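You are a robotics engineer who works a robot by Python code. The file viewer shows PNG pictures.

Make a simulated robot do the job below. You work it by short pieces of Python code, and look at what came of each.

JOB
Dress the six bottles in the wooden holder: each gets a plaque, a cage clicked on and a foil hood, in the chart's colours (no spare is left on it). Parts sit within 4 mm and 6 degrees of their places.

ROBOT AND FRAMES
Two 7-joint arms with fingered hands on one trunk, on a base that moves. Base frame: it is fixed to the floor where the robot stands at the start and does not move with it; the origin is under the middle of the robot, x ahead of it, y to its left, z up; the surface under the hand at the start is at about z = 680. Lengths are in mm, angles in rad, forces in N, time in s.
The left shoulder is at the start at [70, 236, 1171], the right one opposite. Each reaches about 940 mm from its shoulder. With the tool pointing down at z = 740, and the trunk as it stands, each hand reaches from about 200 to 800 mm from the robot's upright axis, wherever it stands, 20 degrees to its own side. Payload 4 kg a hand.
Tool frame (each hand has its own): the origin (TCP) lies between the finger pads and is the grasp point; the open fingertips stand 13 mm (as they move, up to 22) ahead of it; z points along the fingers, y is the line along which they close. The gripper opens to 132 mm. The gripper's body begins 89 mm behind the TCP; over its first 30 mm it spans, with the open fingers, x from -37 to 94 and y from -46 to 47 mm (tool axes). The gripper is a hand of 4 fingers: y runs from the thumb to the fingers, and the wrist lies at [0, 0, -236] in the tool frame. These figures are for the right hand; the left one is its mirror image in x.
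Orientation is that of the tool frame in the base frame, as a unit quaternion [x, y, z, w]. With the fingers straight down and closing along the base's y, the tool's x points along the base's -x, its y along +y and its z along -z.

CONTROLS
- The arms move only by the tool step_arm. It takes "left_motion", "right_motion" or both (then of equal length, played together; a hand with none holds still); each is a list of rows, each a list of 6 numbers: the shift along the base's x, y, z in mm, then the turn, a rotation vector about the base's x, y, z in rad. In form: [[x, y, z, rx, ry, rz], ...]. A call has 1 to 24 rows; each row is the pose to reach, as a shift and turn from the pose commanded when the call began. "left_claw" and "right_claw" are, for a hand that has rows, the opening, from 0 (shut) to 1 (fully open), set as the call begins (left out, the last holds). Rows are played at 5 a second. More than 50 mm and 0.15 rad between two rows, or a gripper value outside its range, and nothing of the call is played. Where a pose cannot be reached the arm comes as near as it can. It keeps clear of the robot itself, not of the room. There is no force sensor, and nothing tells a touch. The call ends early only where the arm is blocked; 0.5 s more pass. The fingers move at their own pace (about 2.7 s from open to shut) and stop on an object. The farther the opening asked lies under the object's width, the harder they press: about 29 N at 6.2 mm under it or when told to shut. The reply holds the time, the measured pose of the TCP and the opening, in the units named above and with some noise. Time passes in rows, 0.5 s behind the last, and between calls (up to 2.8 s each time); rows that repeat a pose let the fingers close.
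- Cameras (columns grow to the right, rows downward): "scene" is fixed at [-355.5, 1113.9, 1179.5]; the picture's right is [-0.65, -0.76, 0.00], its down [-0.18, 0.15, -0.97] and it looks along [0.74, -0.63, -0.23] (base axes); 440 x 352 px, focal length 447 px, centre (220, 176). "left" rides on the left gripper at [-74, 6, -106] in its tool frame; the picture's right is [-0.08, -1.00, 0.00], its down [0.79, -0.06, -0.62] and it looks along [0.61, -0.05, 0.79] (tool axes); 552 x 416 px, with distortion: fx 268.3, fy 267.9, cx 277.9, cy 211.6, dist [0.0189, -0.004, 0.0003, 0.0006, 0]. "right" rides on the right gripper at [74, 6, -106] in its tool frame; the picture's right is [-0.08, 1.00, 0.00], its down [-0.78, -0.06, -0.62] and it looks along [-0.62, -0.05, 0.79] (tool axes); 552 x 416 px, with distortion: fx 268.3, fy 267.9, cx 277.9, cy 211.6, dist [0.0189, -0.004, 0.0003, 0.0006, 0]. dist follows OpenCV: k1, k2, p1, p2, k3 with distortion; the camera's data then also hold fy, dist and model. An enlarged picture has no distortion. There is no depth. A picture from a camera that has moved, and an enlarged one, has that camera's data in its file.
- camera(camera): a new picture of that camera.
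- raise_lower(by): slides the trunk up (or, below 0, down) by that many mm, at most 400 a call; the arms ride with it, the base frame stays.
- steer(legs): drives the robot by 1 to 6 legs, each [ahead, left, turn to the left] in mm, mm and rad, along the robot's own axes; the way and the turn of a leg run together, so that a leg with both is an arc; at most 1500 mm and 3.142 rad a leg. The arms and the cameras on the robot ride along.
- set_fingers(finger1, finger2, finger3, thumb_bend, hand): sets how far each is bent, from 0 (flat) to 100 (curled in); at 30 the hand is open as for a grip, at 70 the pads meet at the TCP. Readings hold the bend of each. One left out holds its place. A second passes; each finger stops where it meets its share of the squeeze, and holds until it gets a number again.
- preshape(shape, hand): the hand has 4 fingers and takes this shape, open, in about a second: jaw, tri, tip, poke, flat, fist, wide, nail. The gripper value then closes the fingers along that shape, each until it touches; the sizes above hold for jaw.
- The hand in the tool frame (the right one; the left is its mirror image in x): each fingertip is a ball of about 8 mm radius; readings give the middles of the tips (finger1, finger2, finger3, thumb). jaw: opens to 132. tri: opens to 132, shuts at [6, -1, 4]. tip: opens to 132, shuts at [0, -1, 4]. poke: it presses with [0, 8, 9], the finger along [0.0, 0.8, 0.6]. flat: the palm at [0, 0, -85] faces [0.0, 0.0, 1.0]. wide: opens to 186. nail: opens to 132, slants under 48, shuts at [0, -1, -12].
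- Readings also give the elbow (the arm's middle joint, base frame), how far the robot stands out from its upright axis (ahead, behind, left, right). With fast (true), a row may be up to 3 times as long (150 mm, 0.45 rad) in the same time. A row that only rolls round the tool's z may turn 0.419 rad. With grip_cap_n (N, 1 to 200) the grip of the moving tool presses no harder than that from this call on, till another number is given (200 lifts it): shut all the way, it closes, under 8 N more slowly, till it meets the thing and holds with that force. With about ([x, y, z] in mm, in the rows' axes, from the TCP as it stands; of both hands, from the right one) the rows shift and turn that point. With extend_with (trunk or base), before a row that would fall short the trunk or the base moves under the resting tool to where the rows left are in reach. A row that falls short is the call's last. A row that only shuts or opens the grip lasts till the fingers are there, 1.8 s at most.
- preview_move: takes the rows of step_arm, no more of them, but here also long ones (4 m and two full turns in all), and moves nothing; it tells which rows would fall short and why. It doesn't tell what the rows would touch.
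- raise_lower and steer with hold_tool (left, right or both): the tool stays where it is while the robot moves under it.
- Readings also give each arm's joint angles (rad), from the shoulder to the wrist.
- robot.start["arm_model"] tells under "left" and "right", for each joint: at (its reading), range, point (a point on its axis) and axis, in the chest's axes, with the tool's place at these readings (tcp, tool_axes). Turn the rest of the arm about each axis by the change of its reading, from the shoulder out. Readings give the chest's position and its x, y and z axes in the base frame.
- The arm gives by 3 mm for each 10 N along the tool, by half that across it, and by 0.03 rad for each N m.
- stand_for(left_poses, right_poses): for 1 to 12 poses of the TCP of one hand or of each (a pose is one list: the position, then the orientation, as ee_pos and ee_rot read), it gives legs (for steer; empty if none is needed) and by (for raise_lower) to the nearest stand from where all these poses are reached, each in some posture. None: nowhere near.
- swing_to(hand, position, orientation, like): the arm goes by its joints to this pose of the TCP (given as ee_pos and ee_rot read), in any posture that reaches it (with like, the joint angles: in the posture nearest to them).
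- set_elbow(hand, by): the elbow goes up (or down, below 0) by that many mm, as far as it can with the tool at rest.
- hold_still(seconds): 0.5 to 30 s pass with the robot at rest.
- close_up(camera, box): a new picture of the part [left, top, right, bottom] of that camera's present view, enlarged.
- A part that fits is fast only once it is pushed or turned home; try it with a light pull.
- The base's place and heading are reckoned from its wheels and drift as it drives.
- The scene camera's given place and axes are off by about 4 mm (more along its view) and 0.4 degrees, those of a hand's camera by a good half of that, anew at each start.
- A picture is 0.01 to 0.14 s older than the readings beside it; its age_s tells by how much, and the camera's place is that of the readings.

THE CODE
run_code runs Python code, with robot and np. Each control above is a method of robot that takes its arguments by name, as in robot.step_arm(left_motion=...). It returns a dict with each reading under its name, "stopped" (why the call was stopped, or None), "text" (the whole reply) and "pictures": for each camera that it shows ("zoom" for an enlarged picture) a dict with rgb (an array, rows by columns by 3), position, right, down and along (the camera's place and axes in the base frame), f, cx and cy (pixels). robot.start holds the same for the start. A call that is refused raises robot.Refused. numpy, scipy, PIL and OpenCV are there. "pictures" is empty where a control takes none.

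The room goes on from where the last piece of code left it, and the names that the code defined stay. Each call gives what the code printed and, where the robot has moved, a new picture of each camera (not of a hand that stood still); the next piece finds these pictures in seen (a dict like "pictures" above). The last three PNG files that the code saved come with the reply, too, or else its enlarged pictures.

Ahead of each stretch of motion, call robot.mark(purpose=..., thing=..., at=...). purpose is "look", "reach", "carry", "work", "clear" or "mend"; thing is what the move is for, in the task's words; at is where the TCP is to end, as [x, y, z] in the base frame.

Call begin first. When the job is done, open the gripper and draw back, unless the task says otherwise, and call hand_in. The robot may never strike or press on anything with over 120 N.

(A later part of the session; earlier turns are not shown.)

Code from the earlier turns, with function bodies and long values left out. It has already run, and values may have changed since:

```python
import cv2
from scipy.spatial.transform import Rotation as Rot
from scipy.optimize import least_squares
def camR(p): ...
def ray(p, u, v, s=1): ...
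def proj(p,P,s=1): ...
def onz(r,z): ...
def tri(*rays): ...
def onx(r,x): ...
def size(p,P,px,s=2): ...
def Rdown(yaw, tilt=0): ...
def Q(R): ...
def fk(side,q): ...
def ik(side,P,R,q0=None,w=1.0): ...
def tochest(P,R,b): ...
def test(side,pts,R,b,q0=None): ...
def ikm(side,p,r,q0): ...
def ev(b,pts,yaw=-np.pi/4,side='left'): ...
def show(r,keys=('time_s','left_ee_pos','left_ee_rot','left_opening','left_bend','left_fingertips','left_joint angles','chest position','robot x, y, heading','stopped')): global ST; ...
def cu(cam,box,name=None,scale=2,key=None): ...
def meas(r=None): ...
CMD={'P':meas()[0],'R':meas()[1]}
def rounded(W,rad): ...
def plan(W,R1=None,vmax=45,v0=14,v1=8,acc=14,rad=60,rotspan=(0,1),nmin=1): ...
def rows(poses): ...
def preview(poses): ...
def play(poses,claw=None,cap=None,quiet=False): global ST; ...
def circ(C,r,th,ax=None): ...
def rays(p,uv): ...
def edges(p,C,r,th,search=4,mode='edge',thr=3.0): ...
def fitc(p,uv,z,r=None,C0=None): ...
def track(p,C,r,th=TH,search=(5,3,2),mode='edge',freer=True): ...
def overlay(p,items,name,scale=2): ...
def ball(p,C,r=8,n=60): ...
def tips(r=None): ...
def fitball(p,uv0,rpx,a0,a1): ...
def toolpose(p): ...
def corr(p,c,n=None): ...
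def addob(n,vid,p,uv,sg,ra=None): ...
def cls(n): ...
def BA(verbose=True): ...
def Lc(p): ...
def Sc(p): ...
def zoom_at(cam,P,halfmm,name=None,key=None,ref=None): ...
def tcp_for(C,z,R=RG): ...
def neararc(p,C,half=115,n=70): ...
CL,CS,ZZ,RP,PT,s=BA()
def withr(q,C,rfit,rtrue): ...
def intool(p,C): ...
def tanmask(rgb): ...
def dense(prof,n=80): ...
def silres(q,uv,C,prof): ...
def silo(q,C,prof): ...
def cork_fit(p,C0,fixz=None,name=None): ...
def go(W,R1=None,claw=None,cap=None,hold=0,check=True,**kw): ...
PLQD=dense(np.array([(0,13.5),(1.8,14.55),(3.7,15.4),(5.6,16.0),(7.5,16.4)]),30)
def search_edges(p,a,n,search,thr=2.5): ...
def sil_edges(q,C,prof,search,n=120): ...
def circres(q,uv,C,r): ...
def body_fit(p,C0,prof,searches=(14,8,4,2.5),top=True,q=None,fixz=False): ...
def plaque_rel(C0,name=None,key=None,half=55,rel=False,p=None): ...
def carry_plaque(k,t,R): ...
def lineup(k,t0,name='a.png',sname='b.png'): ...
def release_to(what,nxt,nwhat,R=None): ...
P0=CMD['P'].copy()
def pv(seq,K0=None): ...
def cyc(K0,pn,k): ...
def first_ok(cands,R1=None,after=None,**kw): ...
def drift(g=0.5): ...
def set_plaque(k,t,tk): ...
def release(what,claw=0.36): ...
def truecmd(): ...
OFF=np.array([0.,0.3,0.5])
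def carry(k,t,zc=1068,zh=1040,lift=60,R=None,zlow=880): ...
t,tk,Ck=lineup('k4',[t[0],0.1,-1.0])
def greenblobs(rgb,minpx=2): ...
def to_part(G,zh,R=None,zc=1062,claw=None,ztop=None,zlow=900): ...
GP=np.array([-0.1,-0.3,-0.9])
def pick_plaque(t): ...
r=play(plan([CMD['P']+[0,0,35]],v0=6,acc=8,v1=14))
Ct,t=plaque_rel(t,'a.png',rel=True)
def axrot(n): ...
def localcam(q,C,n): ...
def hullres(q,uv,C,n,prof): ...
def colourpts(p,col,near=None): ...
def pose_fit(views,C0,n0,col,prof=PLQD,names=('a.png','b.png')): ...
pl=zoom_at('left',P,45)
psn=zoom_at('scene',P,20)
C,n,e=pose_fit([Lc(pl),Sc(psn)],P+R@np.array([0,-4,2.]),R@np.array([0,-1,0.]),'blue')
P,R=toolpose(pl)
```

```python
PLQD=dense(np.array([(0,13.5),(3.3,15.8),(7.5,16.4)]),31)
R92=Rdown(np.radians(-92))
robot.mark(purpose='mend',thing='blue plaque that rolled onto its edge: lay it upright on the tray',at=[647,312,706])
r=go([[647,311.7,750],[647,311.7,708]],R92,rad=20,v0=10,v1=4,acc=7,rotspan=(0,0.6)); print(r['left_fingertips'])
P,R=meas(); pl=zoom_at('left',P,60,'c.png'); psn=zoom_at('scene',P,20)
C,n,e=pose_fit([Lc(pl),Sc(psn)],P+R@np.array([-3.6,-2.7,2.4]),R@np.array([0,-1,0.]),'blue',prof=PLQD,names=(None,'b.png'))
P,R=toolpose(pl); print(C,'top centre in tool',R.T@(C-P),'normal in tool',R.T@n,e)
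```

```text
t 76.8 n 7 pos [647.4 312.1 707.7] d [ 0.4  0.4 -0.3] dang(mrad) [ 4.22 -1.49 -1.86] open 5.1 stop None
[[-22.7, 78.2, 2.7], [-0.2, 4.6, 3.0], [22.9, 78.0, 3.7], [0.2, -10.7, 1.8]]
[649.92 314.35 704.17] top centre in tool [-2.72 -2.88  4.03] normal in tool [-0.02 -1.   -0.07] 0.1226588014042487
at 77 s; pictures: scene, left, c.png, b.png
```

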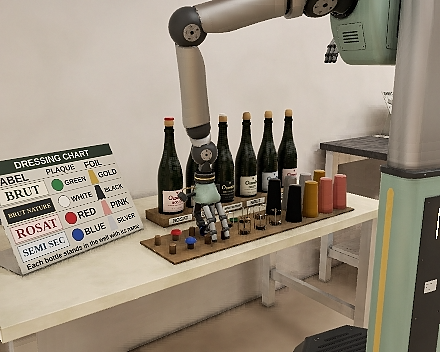

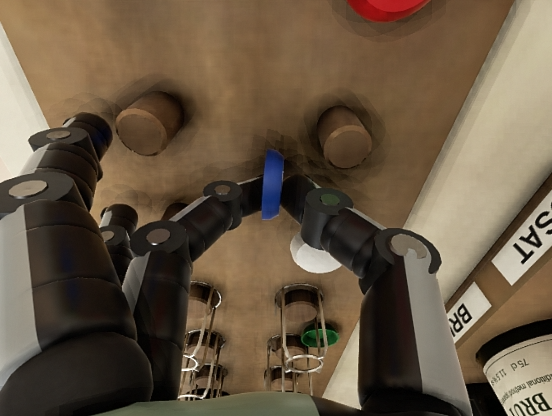

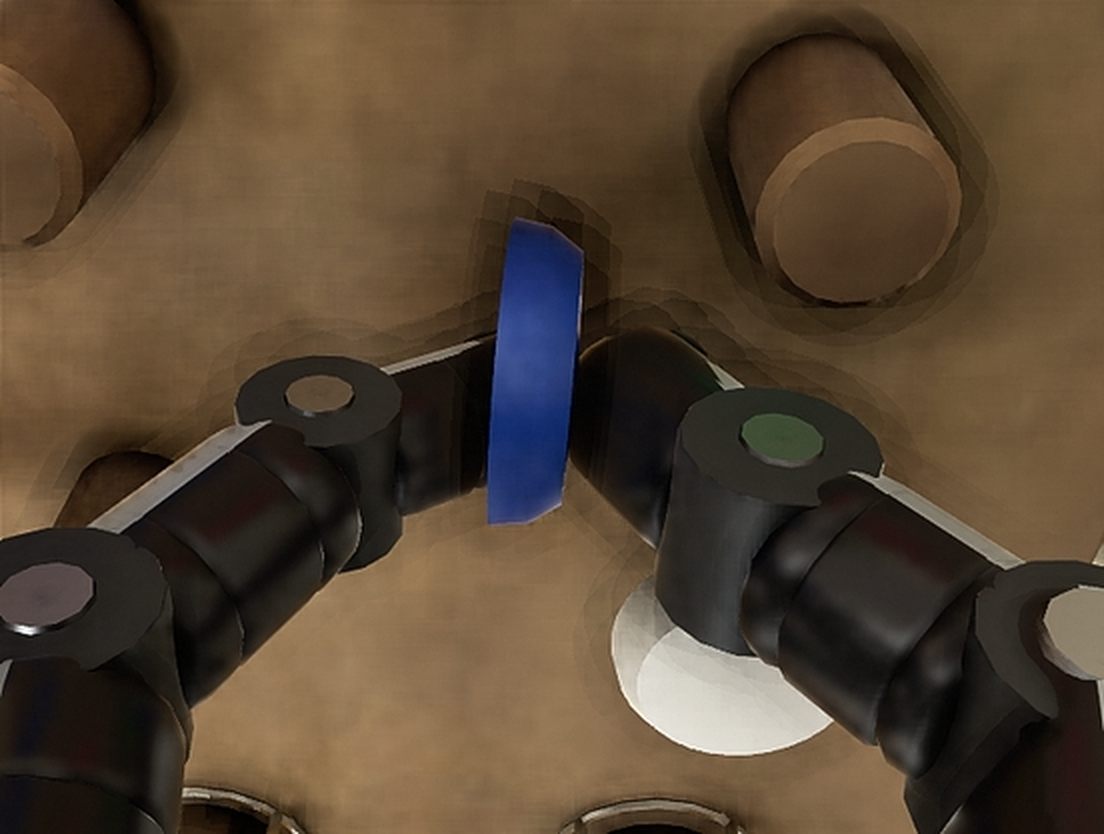

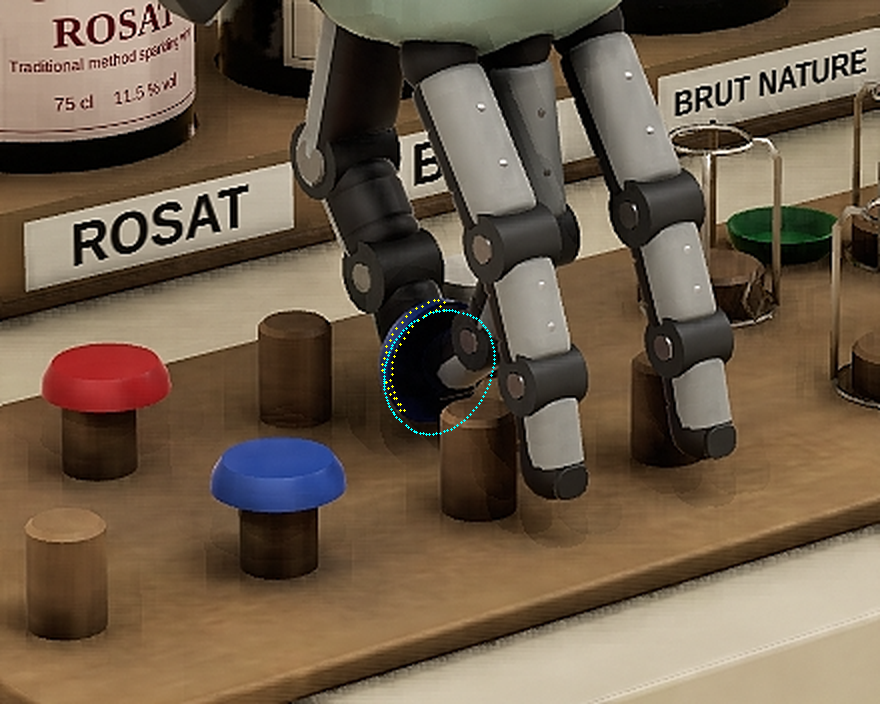

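```python
q=Sc(psn)
def zat(q,u,v,xy,s=2):
    o,d=ray(q,u,v,s); t=((np.array(xy[:2])-o[:2])@d[:2])/(d[:2]@d[:2]); return o+d*t
vd=np.array([0.76,-0.65])
print('peg b2 base',zat(q,479,519,PT['b2'][:2]-9.5*vd),'peg b1 base',zat(q,279,577,PT['b1'][:2]-9.5*vd),'g2',zat(q,295,427,PT['g2'][:2]-9.5*vd))
print('b1 top',zat(q,279,460,PT['b1']))
print('plaque bottom',zat(q,425,422,[642.6,315]),'top',zat(q,450,298,[642.6,315]))
C,n,e=pose_fit([Lc(pl)],P+R@np.array([-3.6,-2.7,2.4]),R@np.array([0,-1,0.]),'blue',prof=PLQD,names=(None,)); print(C,R.T@(C-P),R.T@n,e)
```

```text
peg b2 base [587.01 347.48 689.51] peg b1 base [589.39 406.9  689.34] g2 [666.67 344.22 689.3 ]
b1 top [596.8  400.99 715.37]
plaque bottom [645.3  318.45 690.62] top [641.23 313.27 724.24]
[649.94 313.84 703.21] [-2.2  -2.91  4.99] [-0.02 -1.   -0.07] 0.07651028485749159
at 77 s; pictures: none, as the robot has not moved
```

```python
r=play([(CMD['P']+[0,0,-1.0],R92)]); print(r['left_bend'])
r=robot.set_fingers(finger1=5,finger2=42,finger3=5,hand='left'); show(r,('left_bend','left_fingertips','left_ee_pos'))
P,R=meas(); pl=zoom_at('left',P,70,'a.png'); psn=zoom_at('scene',P,20,'b.png')
```

```text
t 77.3 n 1 pos [646.8 311.6 708.2] d [-0.2 -0.1  1.2] dang(mrad) [ 4.22 -1.49 -1.86] open 5.1 stop None
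[27.0, 72.0, 26.0, 68.0]
left_bend [10.0, 62.0, 11.0, 68.0]
left_fingertips [[-23.1, 94.9, -7.8], [-0.5, 19.3, 7.6], [23.4, 93.2, -5.3], [0.2, -10.7, 1.8]]
left_ee_pos [646.7, 311.6, 708.3]
at 79 s; pictures: scene, left, a.png, b.png
```

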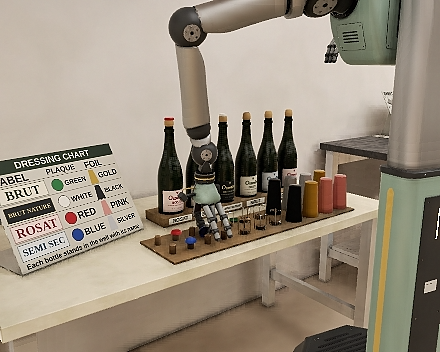

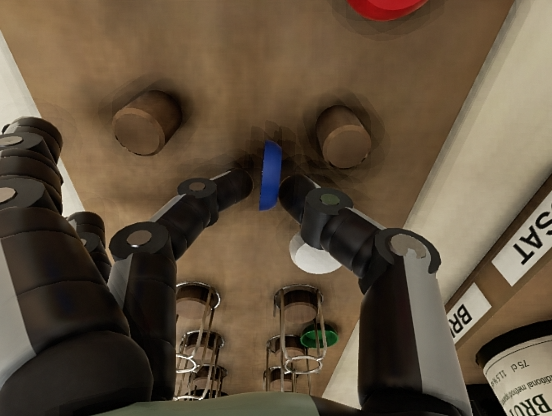

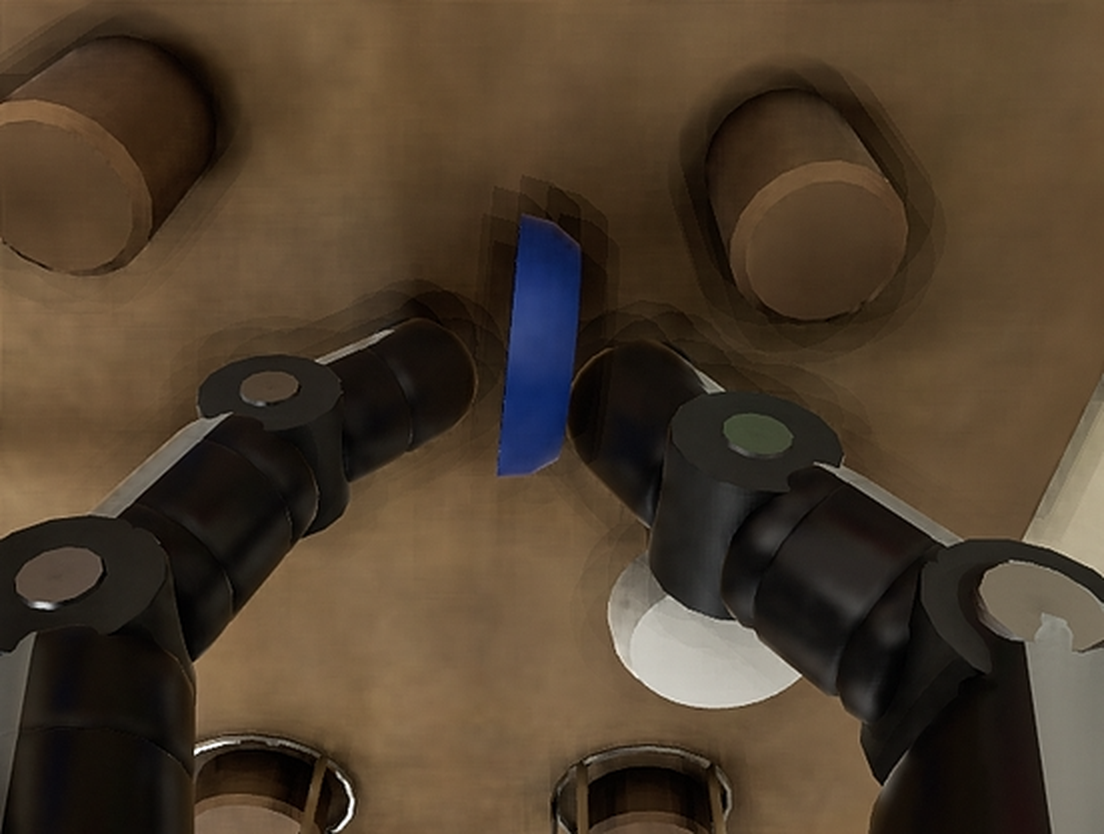

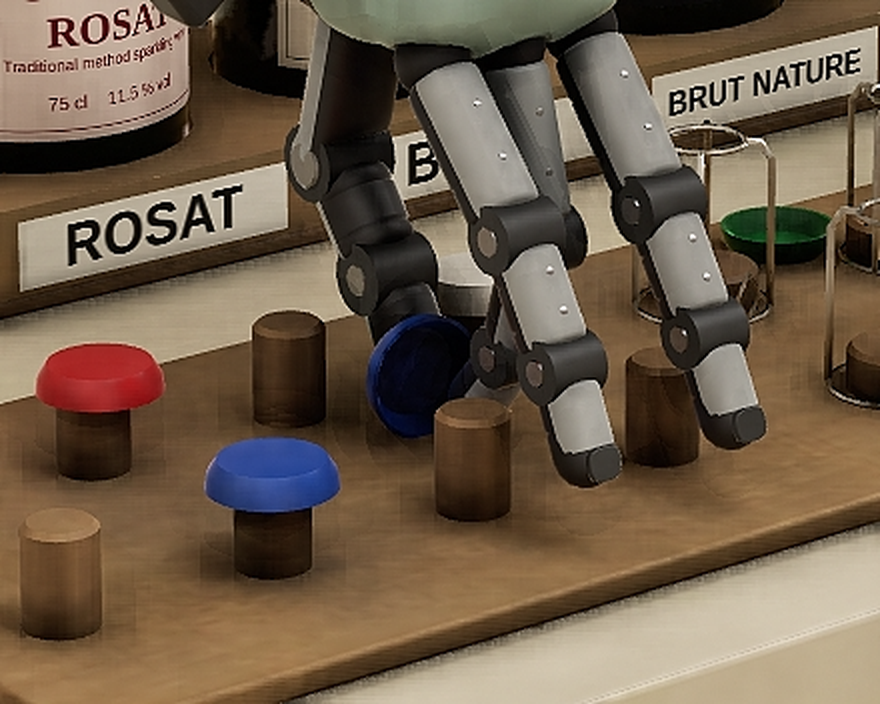

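```python
r=robot.set_fingers(finger2=40,hand='left'); show(r,('left_bend','left_fingertips'))
if r['left_fingertips'][1][1]<48:
    r=robot.hold_still(seconds=1.0); show(r,('left_bend','left_fingertips'))
assert r['left_fingertips'][1][1]>46
P0=CMD['P'].copy()
r=play([(P0+R92@np.array([0,y,z]),R92) for y,z in [(2,-0.5),(4.5,-1.5),(7,-2.5),(9,-3.5)]])
P,R=meas(); pl=zoom_at('left',P,70,'a.png'); psn=zoom_at('scene',P,20,'b.png')
```

```text
left_bend [5.0, 52.0, 5.0, 68.0]
left_fingertips [[-22.4, 97.5, -8.0], [0.0, 36.0, 8.8], [22.8, 98.9, -10.7], [-0.5, -11.0, 2.8]]
left_bend [12.0, 47.0, 6.0, 68.0]
left_fingertips [[-22.5, 89.9, -2.4], [0.1, 45.1, 7.9], [22.8, 98.9, -10.7], [-0.5, -11.0, 2.8]]
Traceback (most recent call last):
  File "code57", line 5, in <module>
    assert r['left_fingertips'][1][1]>46
           ^^^^^^^^^^^^^^^^^^^^^^^^^^^^^
AssertionError
at 81 s; pictures: scene, left
```

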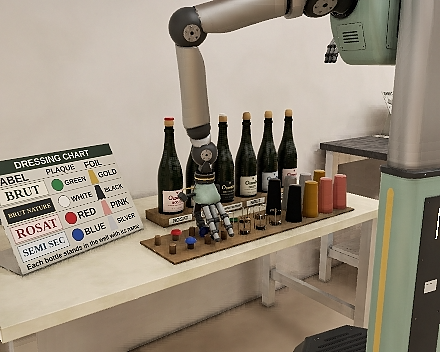

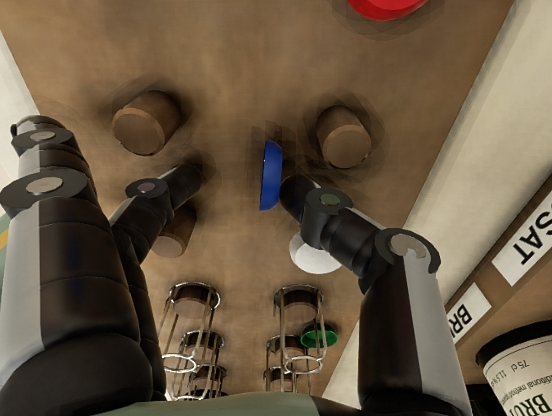

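```python
P0=CMD['P'].copy()
r=play([(P0+R92@np.array([0,y,z]),R92) for y,z in [(2,-0.5),(4.5,-1.5),(7,-2.5),(9.5,-3.5)]]); print(r['left_fingertips'])
P,R=meas(); pl=zoom_at('left',P,70,'a.png'); psn=zoom_at('scene',P,20,'b.png')
```

```text
t 82.9 n 4 pos [637.6 312.5 710.6] d [0.09 0.47 0.1 ] dang(mrad) [ 4.22 -1.49 -1.86] open 89.9 stop None
[[-23.2, 91.4, -3.3], [-0.4, 57.6, 4.6], [23.3, 90.3, -2.5], [-0.5, -11.0, 2.8]]
at 83 s; pictures: scene, left, a.png, b.png
```

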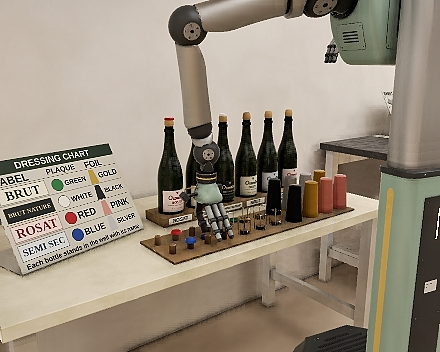

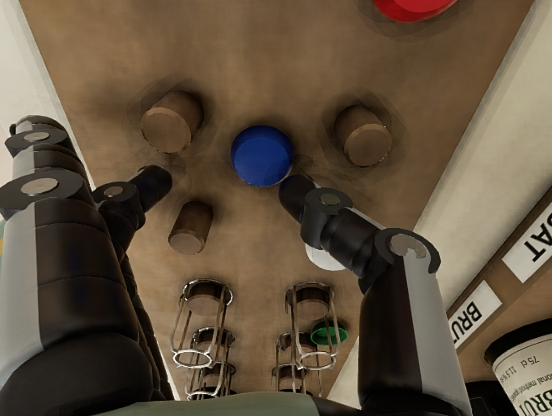

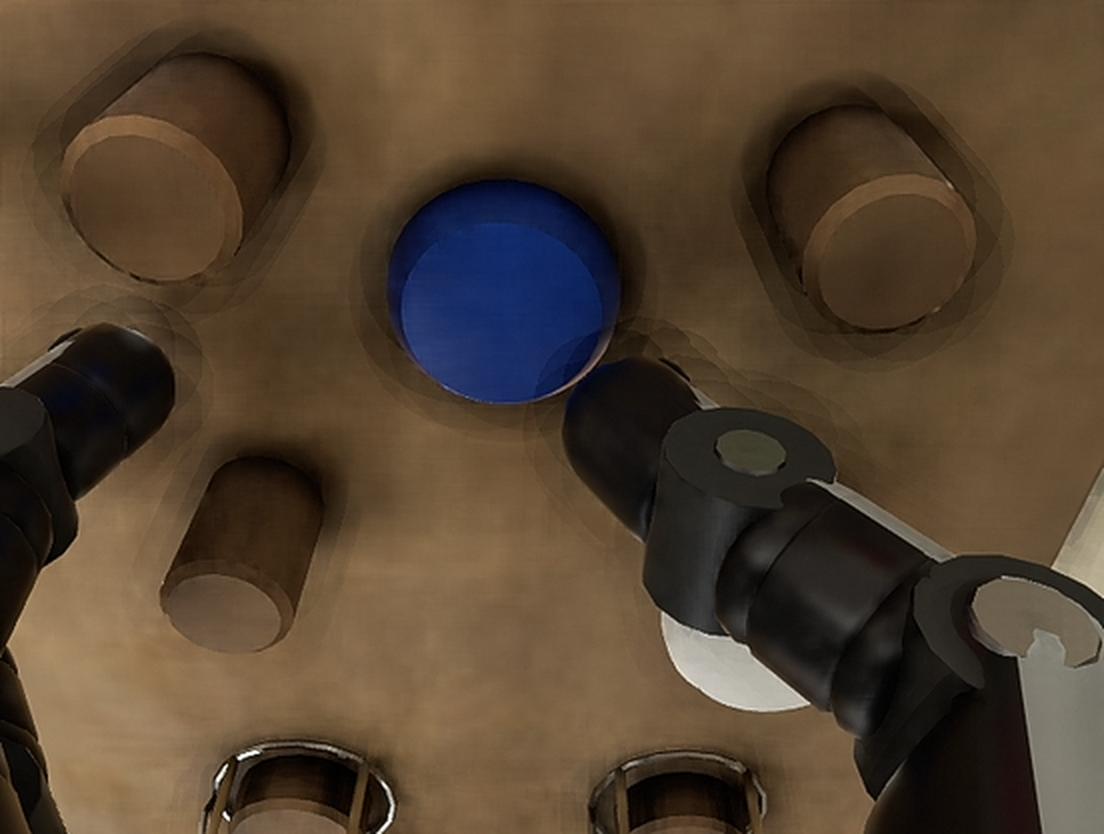

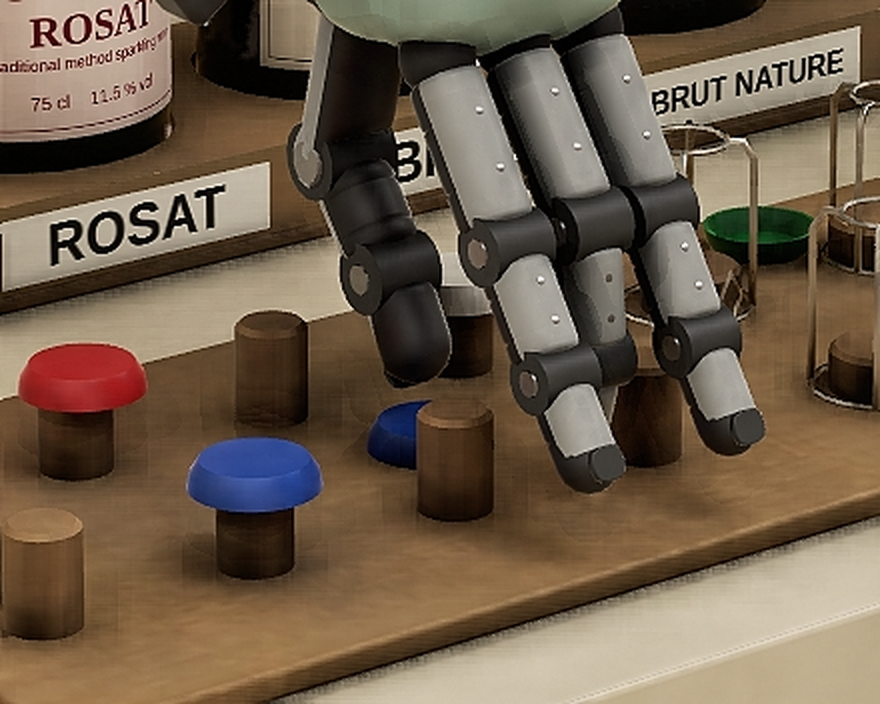

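```python
Cb,t=plaque_rel(np.array([631,317,695.]),'a.png')
robot.mark(purpose='mend',thing='blue plaque lying on the tray: pinch it again',at=[Cb[0],Cb[1],700])
r=play(plan([np.r_[Cb[:2]-R92[:2,1]*-1,728]],v0=10,v1=8))
r=robot.preshape(shape='nail',hand='left'); show(r,('left_opening','left_bend','left_fingertips'))
r=play([(CMD['P'].copy(),R92)],claw=44/132,cap=5); show(r,('left_opening','left_bend','left_fingertips'))
Cb,t=plaque_rel(Cb,'a.png',half=70)
psn=zoom_at('scene',meas()[0],20,'b.png')
```

```text
plaque [630.39 317.78 694.94] tool [-7.77  7.33 16.19] e 0.034 n 154
t 84.2 n 3 pos [629.2 316.1 728.4] d [-0.19 -1.71  0.4 ] dang(mrad) [ 4.22 -1.49 -1.86] open 98.6 stop None
left_opening 124.3
left_bend [2.0, 30.0, 4.0, 33.0]
left_fingertips [[-23.3, 102.7, -11.6], [0.4, 72.9, 5.3], [23.1, 99.4, -9.8], [-0.9, -69.9, 6.0]]
t 87.6 n 1 pos [629.2 315.9 728.5] d [-0.19 -1.91  0.5 ] dang(mrad) [ 4.22 -1.49 -1.86] open 45.8 stop None
left_opening 45.8
left_bend [0.0, 62.0, 1.0, 42.0]
left_fingertips [[-23.2, 103.0, -11.9], [-0.2, 28.4, -10.6], [22.2, 102.2, -10.9], [0.0, -33.9, -11.1]]
plaque [630.11 318.45 694.74] tool [-3.47 -0.63 33.83] e 0.050 n 153
at 88 s; pictures: scene, left, a.png, b.png
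```

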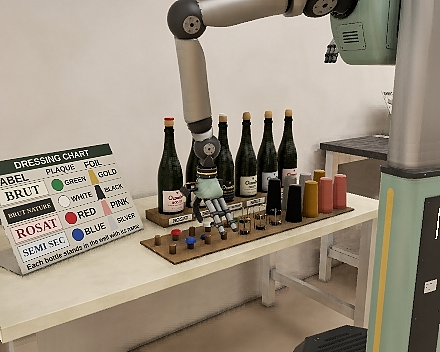

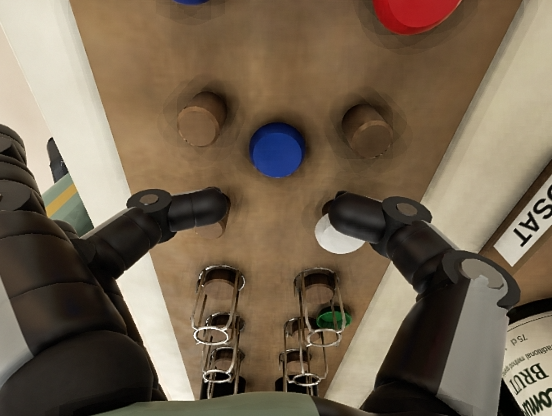

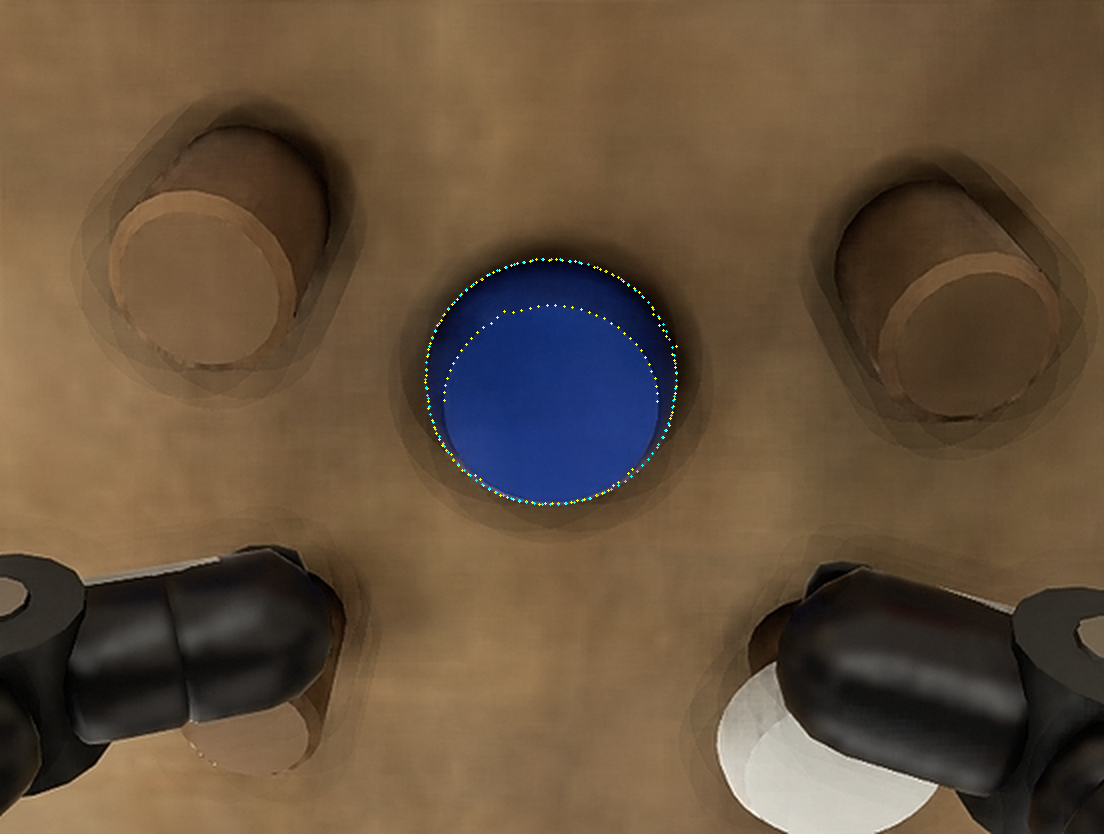

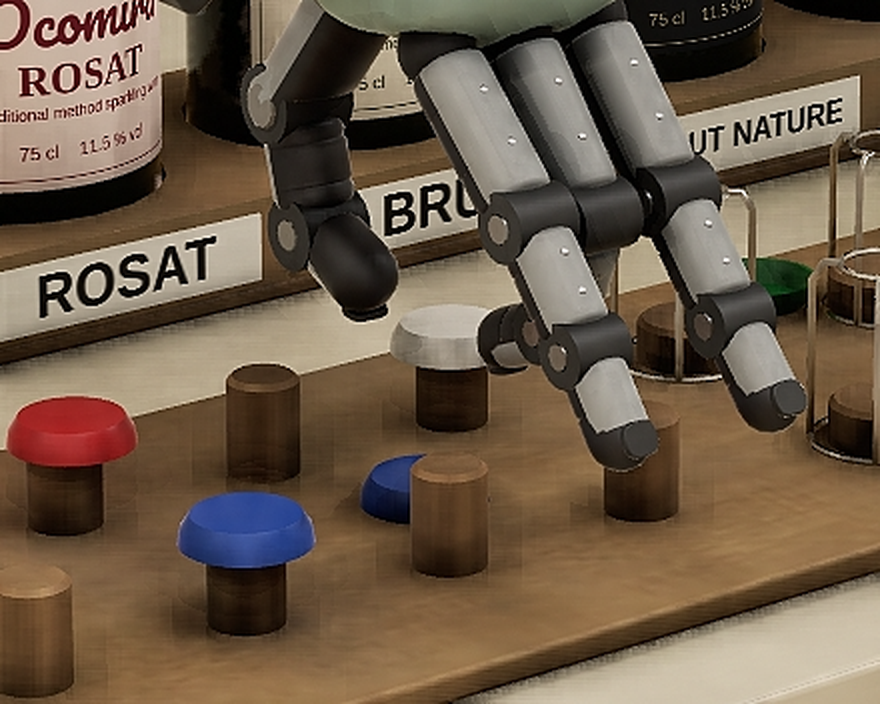

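```python
pl=zoom_at('left',Cb,70); P,R=toolpose(pl); q=Lc(pl)
for n in ('b2','g2'):
    C,r_,e,uv=track(q,PT[n]-[0,0,3.5],9.5,search=(10,5,3)); print(n,intool(pl,C),r_,e)
qs_=Sc(psn); T=P+np.array(ST['left_fingertips'])@R.T
print(proj(qs_,T)*2)
for z in (0,-2): print(z,proj(qs_,P+R@np.array([-4,-31,z]))*2)
```

```text
b2 [-23.83  36.59  16.2 ] 9.168449073008725 0.13617144198983056
g2 [-23.4  -43.56  16.29] 9.429017356490998 0.046146234640790595
[[629.9  438.33]
 [513.49 338.62]
 [776.69 400.7 ]
 [365.63 271.78]]
0 [[359.73 319.23]]
-2 [[359.7  311.77]]
at 88 s; pictures: 271_zoom.png
```

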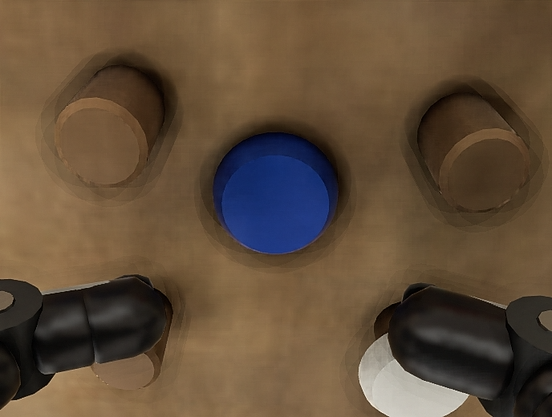

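```python
P0=CMD['P'].copy(); dv=R92@np.array([-2.9,1.6,40.6])-drift()
r=play([(P0+dv*[a,a,b],R92) for a,b in [(0.8,0.25),(1,0.55),(1,0.8),(1,0.94),(1,1)]]); print(r['left_fingertips'])
Cb,t=plaque_rel(Cb,'a.png',half=60)
psn=zoom_at('scene',meas()[0]+[0,0,20],20,'b.png')
```

```text
t 89.0 n 5 pos [627.1 318.6 685.5] d [-0.7  -1.06 -1.9 ] dang(mrad) [ 4.22 -1.49 -1.86] open 43.3 stop None
[[-23.6, 100.7, -10.3], [-0.6, 30.6, -11.2], [23.1, 101.1, -10.2], [-0.2, -31.3, -12.3]]
plaque [631.04 319.21 693.9 ] tool [ 0.16 -3.24 -7.96] e 0.041 n 156
at 89 s; pictures: scene, left, a.png, b.png
```

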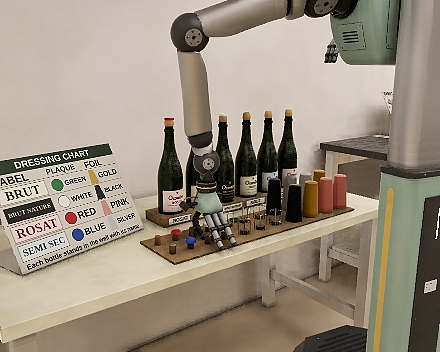

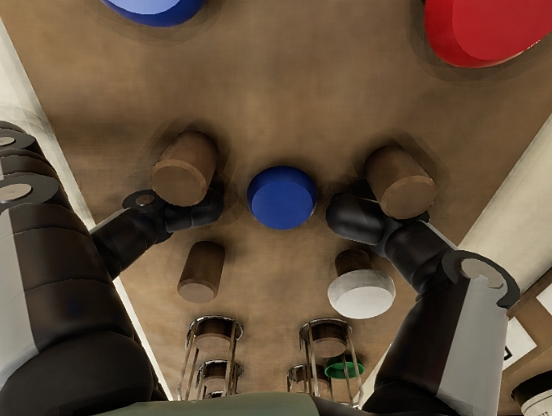

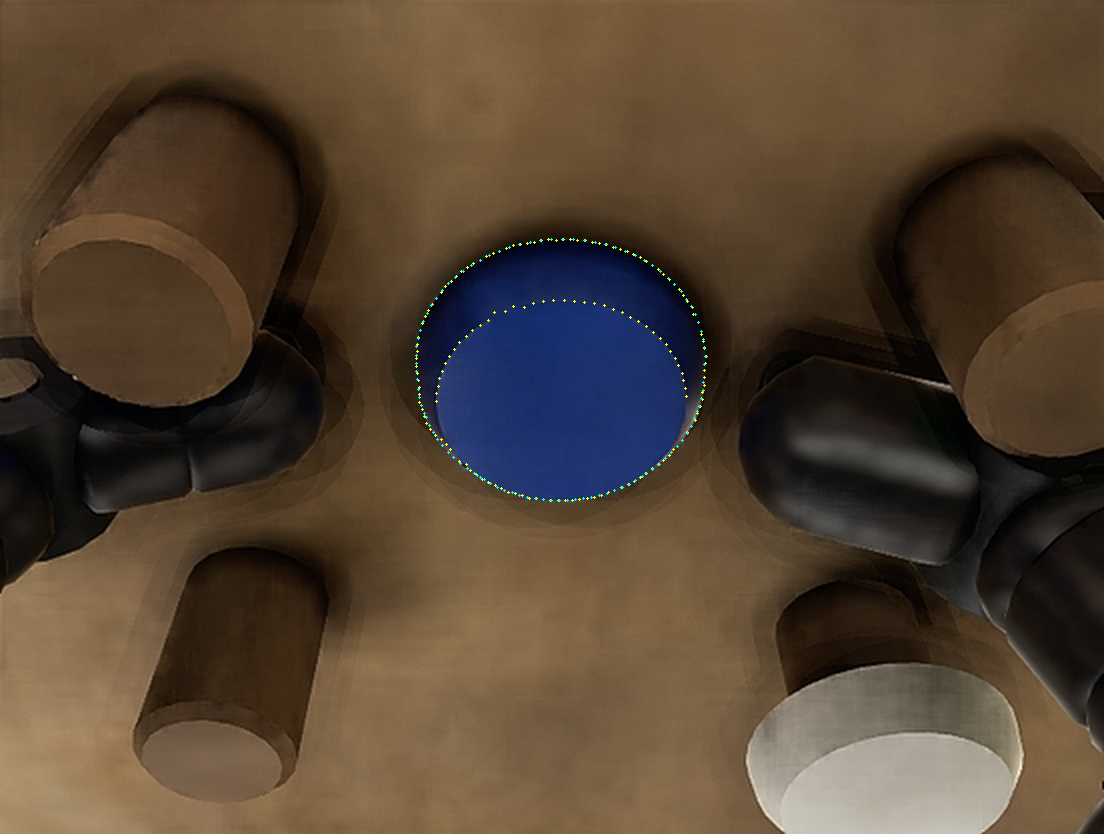

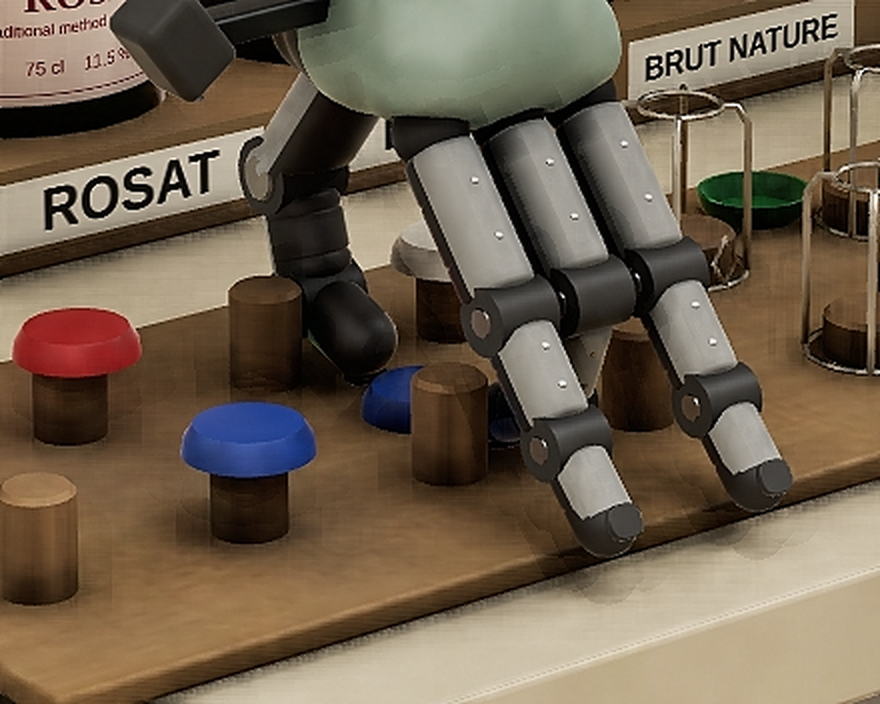

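```python
r=play([(CMD['P']+R92@np.array([0.1,-1.5,1.4]),R92)]); print(r['left_fingertips'])
r=play([(CMD['P'].copy(),R92)],claw=22/132,cap=5); print(r['left_fingertips'])
Cb,t=plaque_rel(Cb,'a.png',half=45)
psn=zoom_at('scene',meas()[0]+[0,0,20],20,'b.png')
```

```text
t 89.5 n 1 pos [628.1 319.8 684.5] d [-1.19  0.29 -1.5 ] dang(mrad) [ 4.22 -1.49 -1.86] open 43.2 stop None
[[-23.6, 100.7, -10.3], [-0.6, 30.6, -11.2], [23.1, 101.1, -10.2], [-0.2, -31.3, -12.3]]
t 90.2 n 1 pos [628.3 319.8 684.6] d [-0.99  0.29 -1.4 ] dang(mrad) [ 4.22 -1.49 -1.86] open 32.6 stop None
[[-23.3, 100.1, -10.0], [0.3, 20.9, -12.1], [23.1, 100.7, -9.8], [-0.2, -25.5, -11.7]]
plaque [631.23 318.64 694.06] tool [ 0.38 -2.06 -9.13] e 0.033 n 157
at 90 s; pictures: scene, left, a.png, b.png
```

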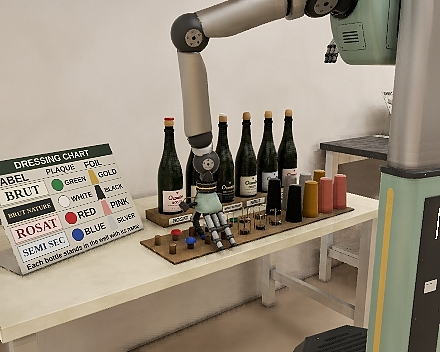

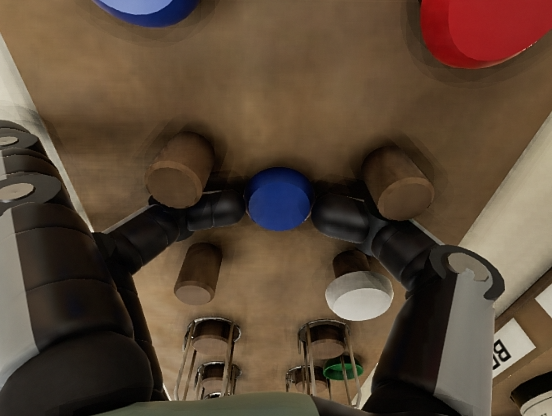

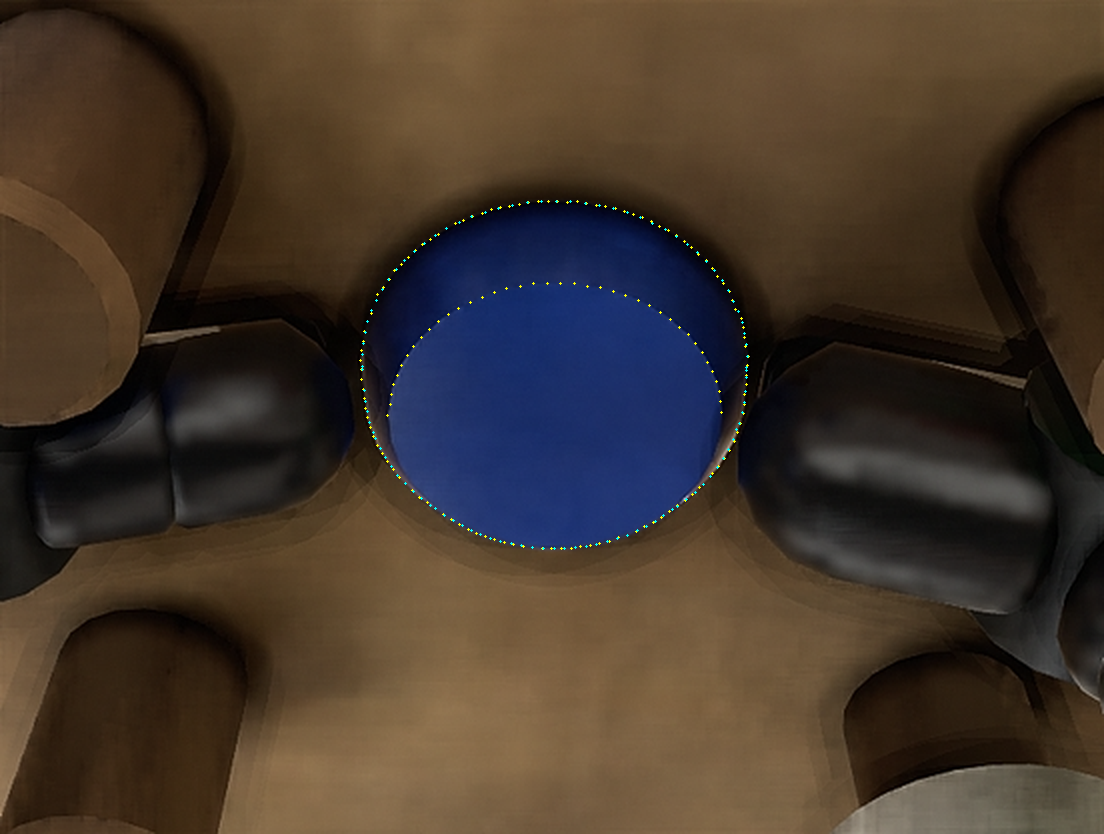

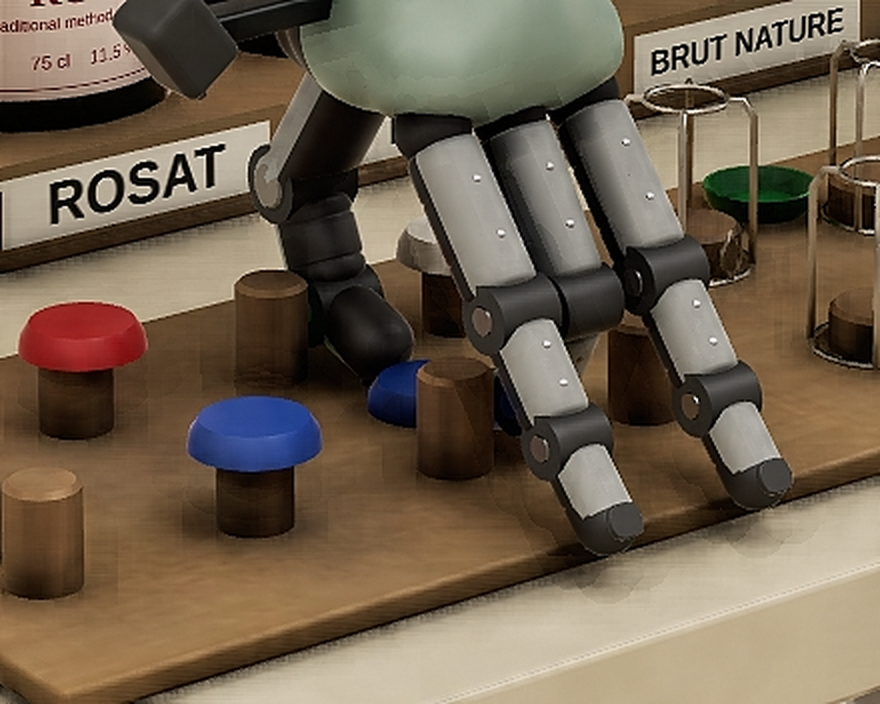

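```python
r=robot.hold_still(seconds=1.0); show(r,('left_opening','left_fingertips','left_ee_pos'))
Cb,t=plaque_rel(Cb,'a.png',half=45)
psn=zoom_at('scene',meas()[0]+[0,0,20],20,'b.png')
```

```text
left_opening 23.9
left_fingertips [[-23.6, 94.2, -5.0], [0.3, 19.7, -11.2], [23.0, 93.7, -4.8], [-0.4, -24.1, -11.5]]
left_ee_pos [626.9, 320.2, 685.4]
plaque [628.85 321.59 698.59] tool [ -2.75  -3.22 -13.29] e 0.131 n 73
at 91 s; pictures: scene, left, a.png, b.png
```

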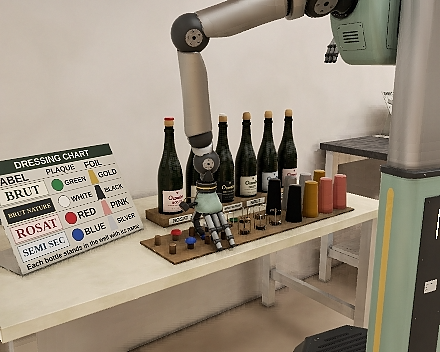

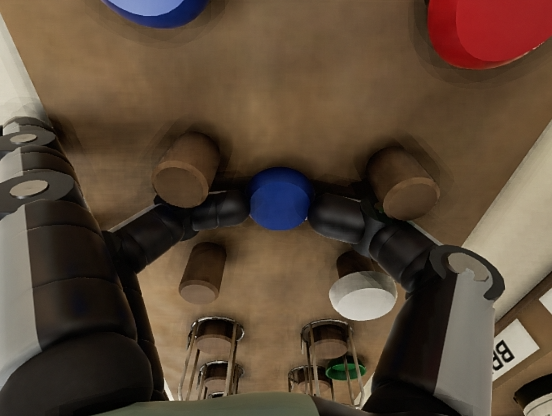

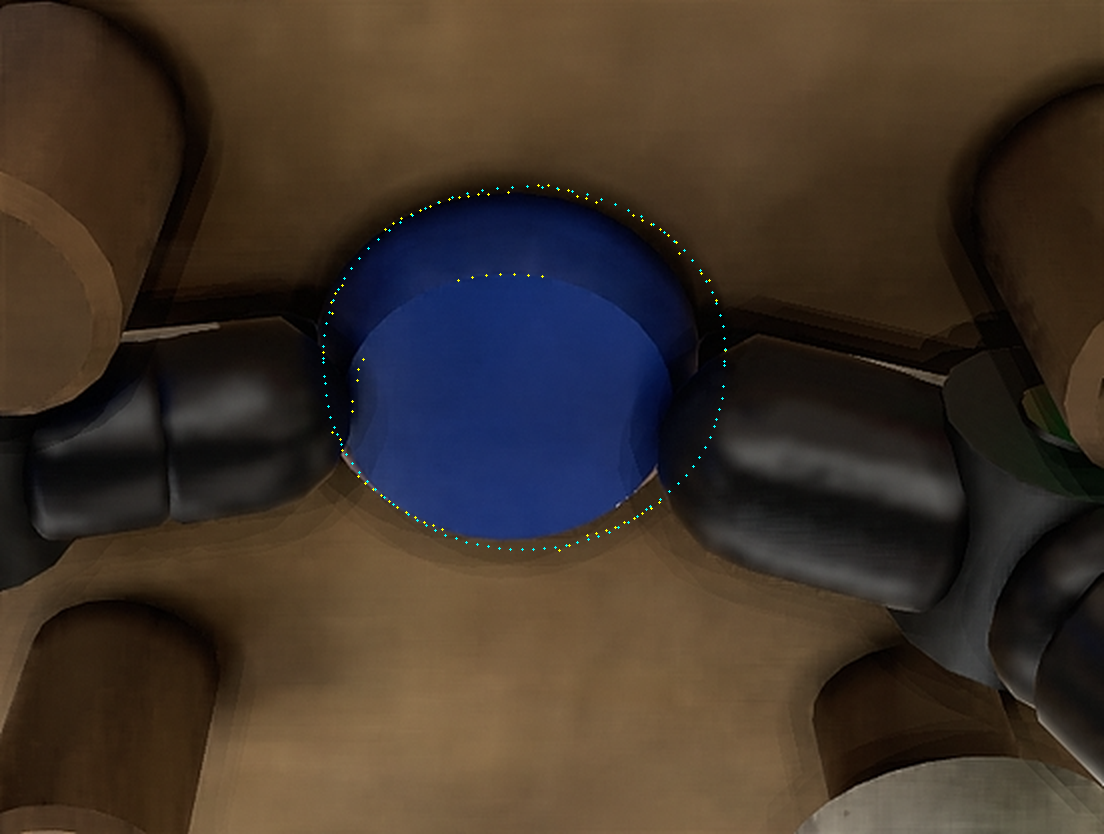

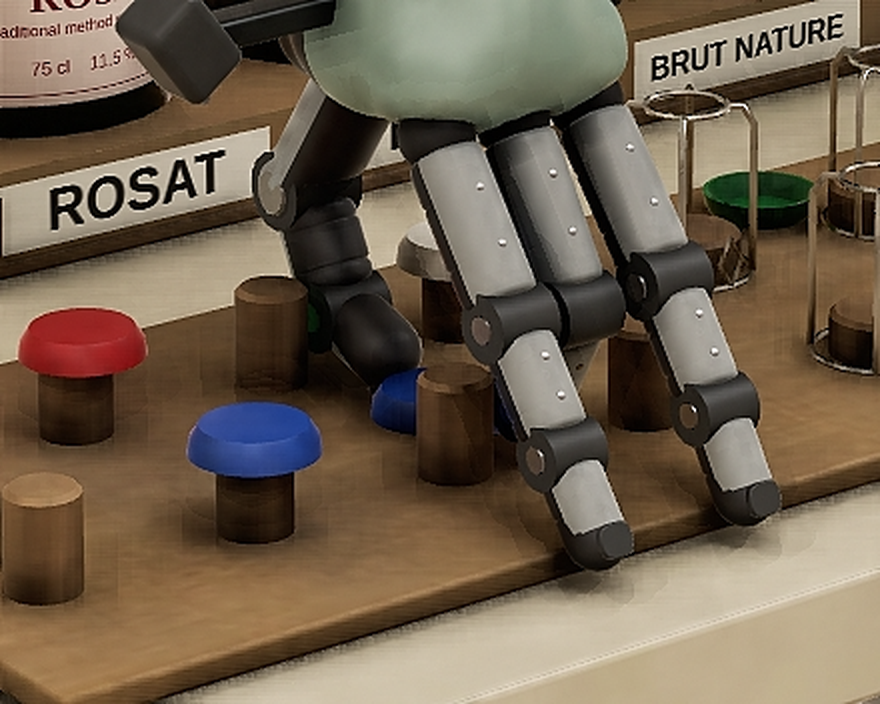

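```python
P0=CMD['P'].copy()
r=play([(P0+[0,0,z],R92) for z in (3,8,14)]); print(r['left_fingertips'])
Cb,t=plaque_rel([0.4,-1.5,-9],'a.png',half=45,rel=True)
psn=zoom_at('scene',meas()[0]+[0,0,20],20,'b.png')
```

```text
t 92.5 n 3 pos [629.8 321.  699.1] d [ 0.51  1.49 -0.9 ] dang(mrad) [ 2.78 -2.88 -1.86] open 23.0 stop None
[[-22.9, 92.1, -2.6], [-0.4, 17.5, -11.2], [23.2, 83.1, 0.6], [-0.4, -24.1, -11.5]]
plaque [632.38 318.37 706.42] tool [ 0.35 -2.37 -7.88] e 0.048 n 133
at 93 s; pictures: scene, left, a.png, b.png
```

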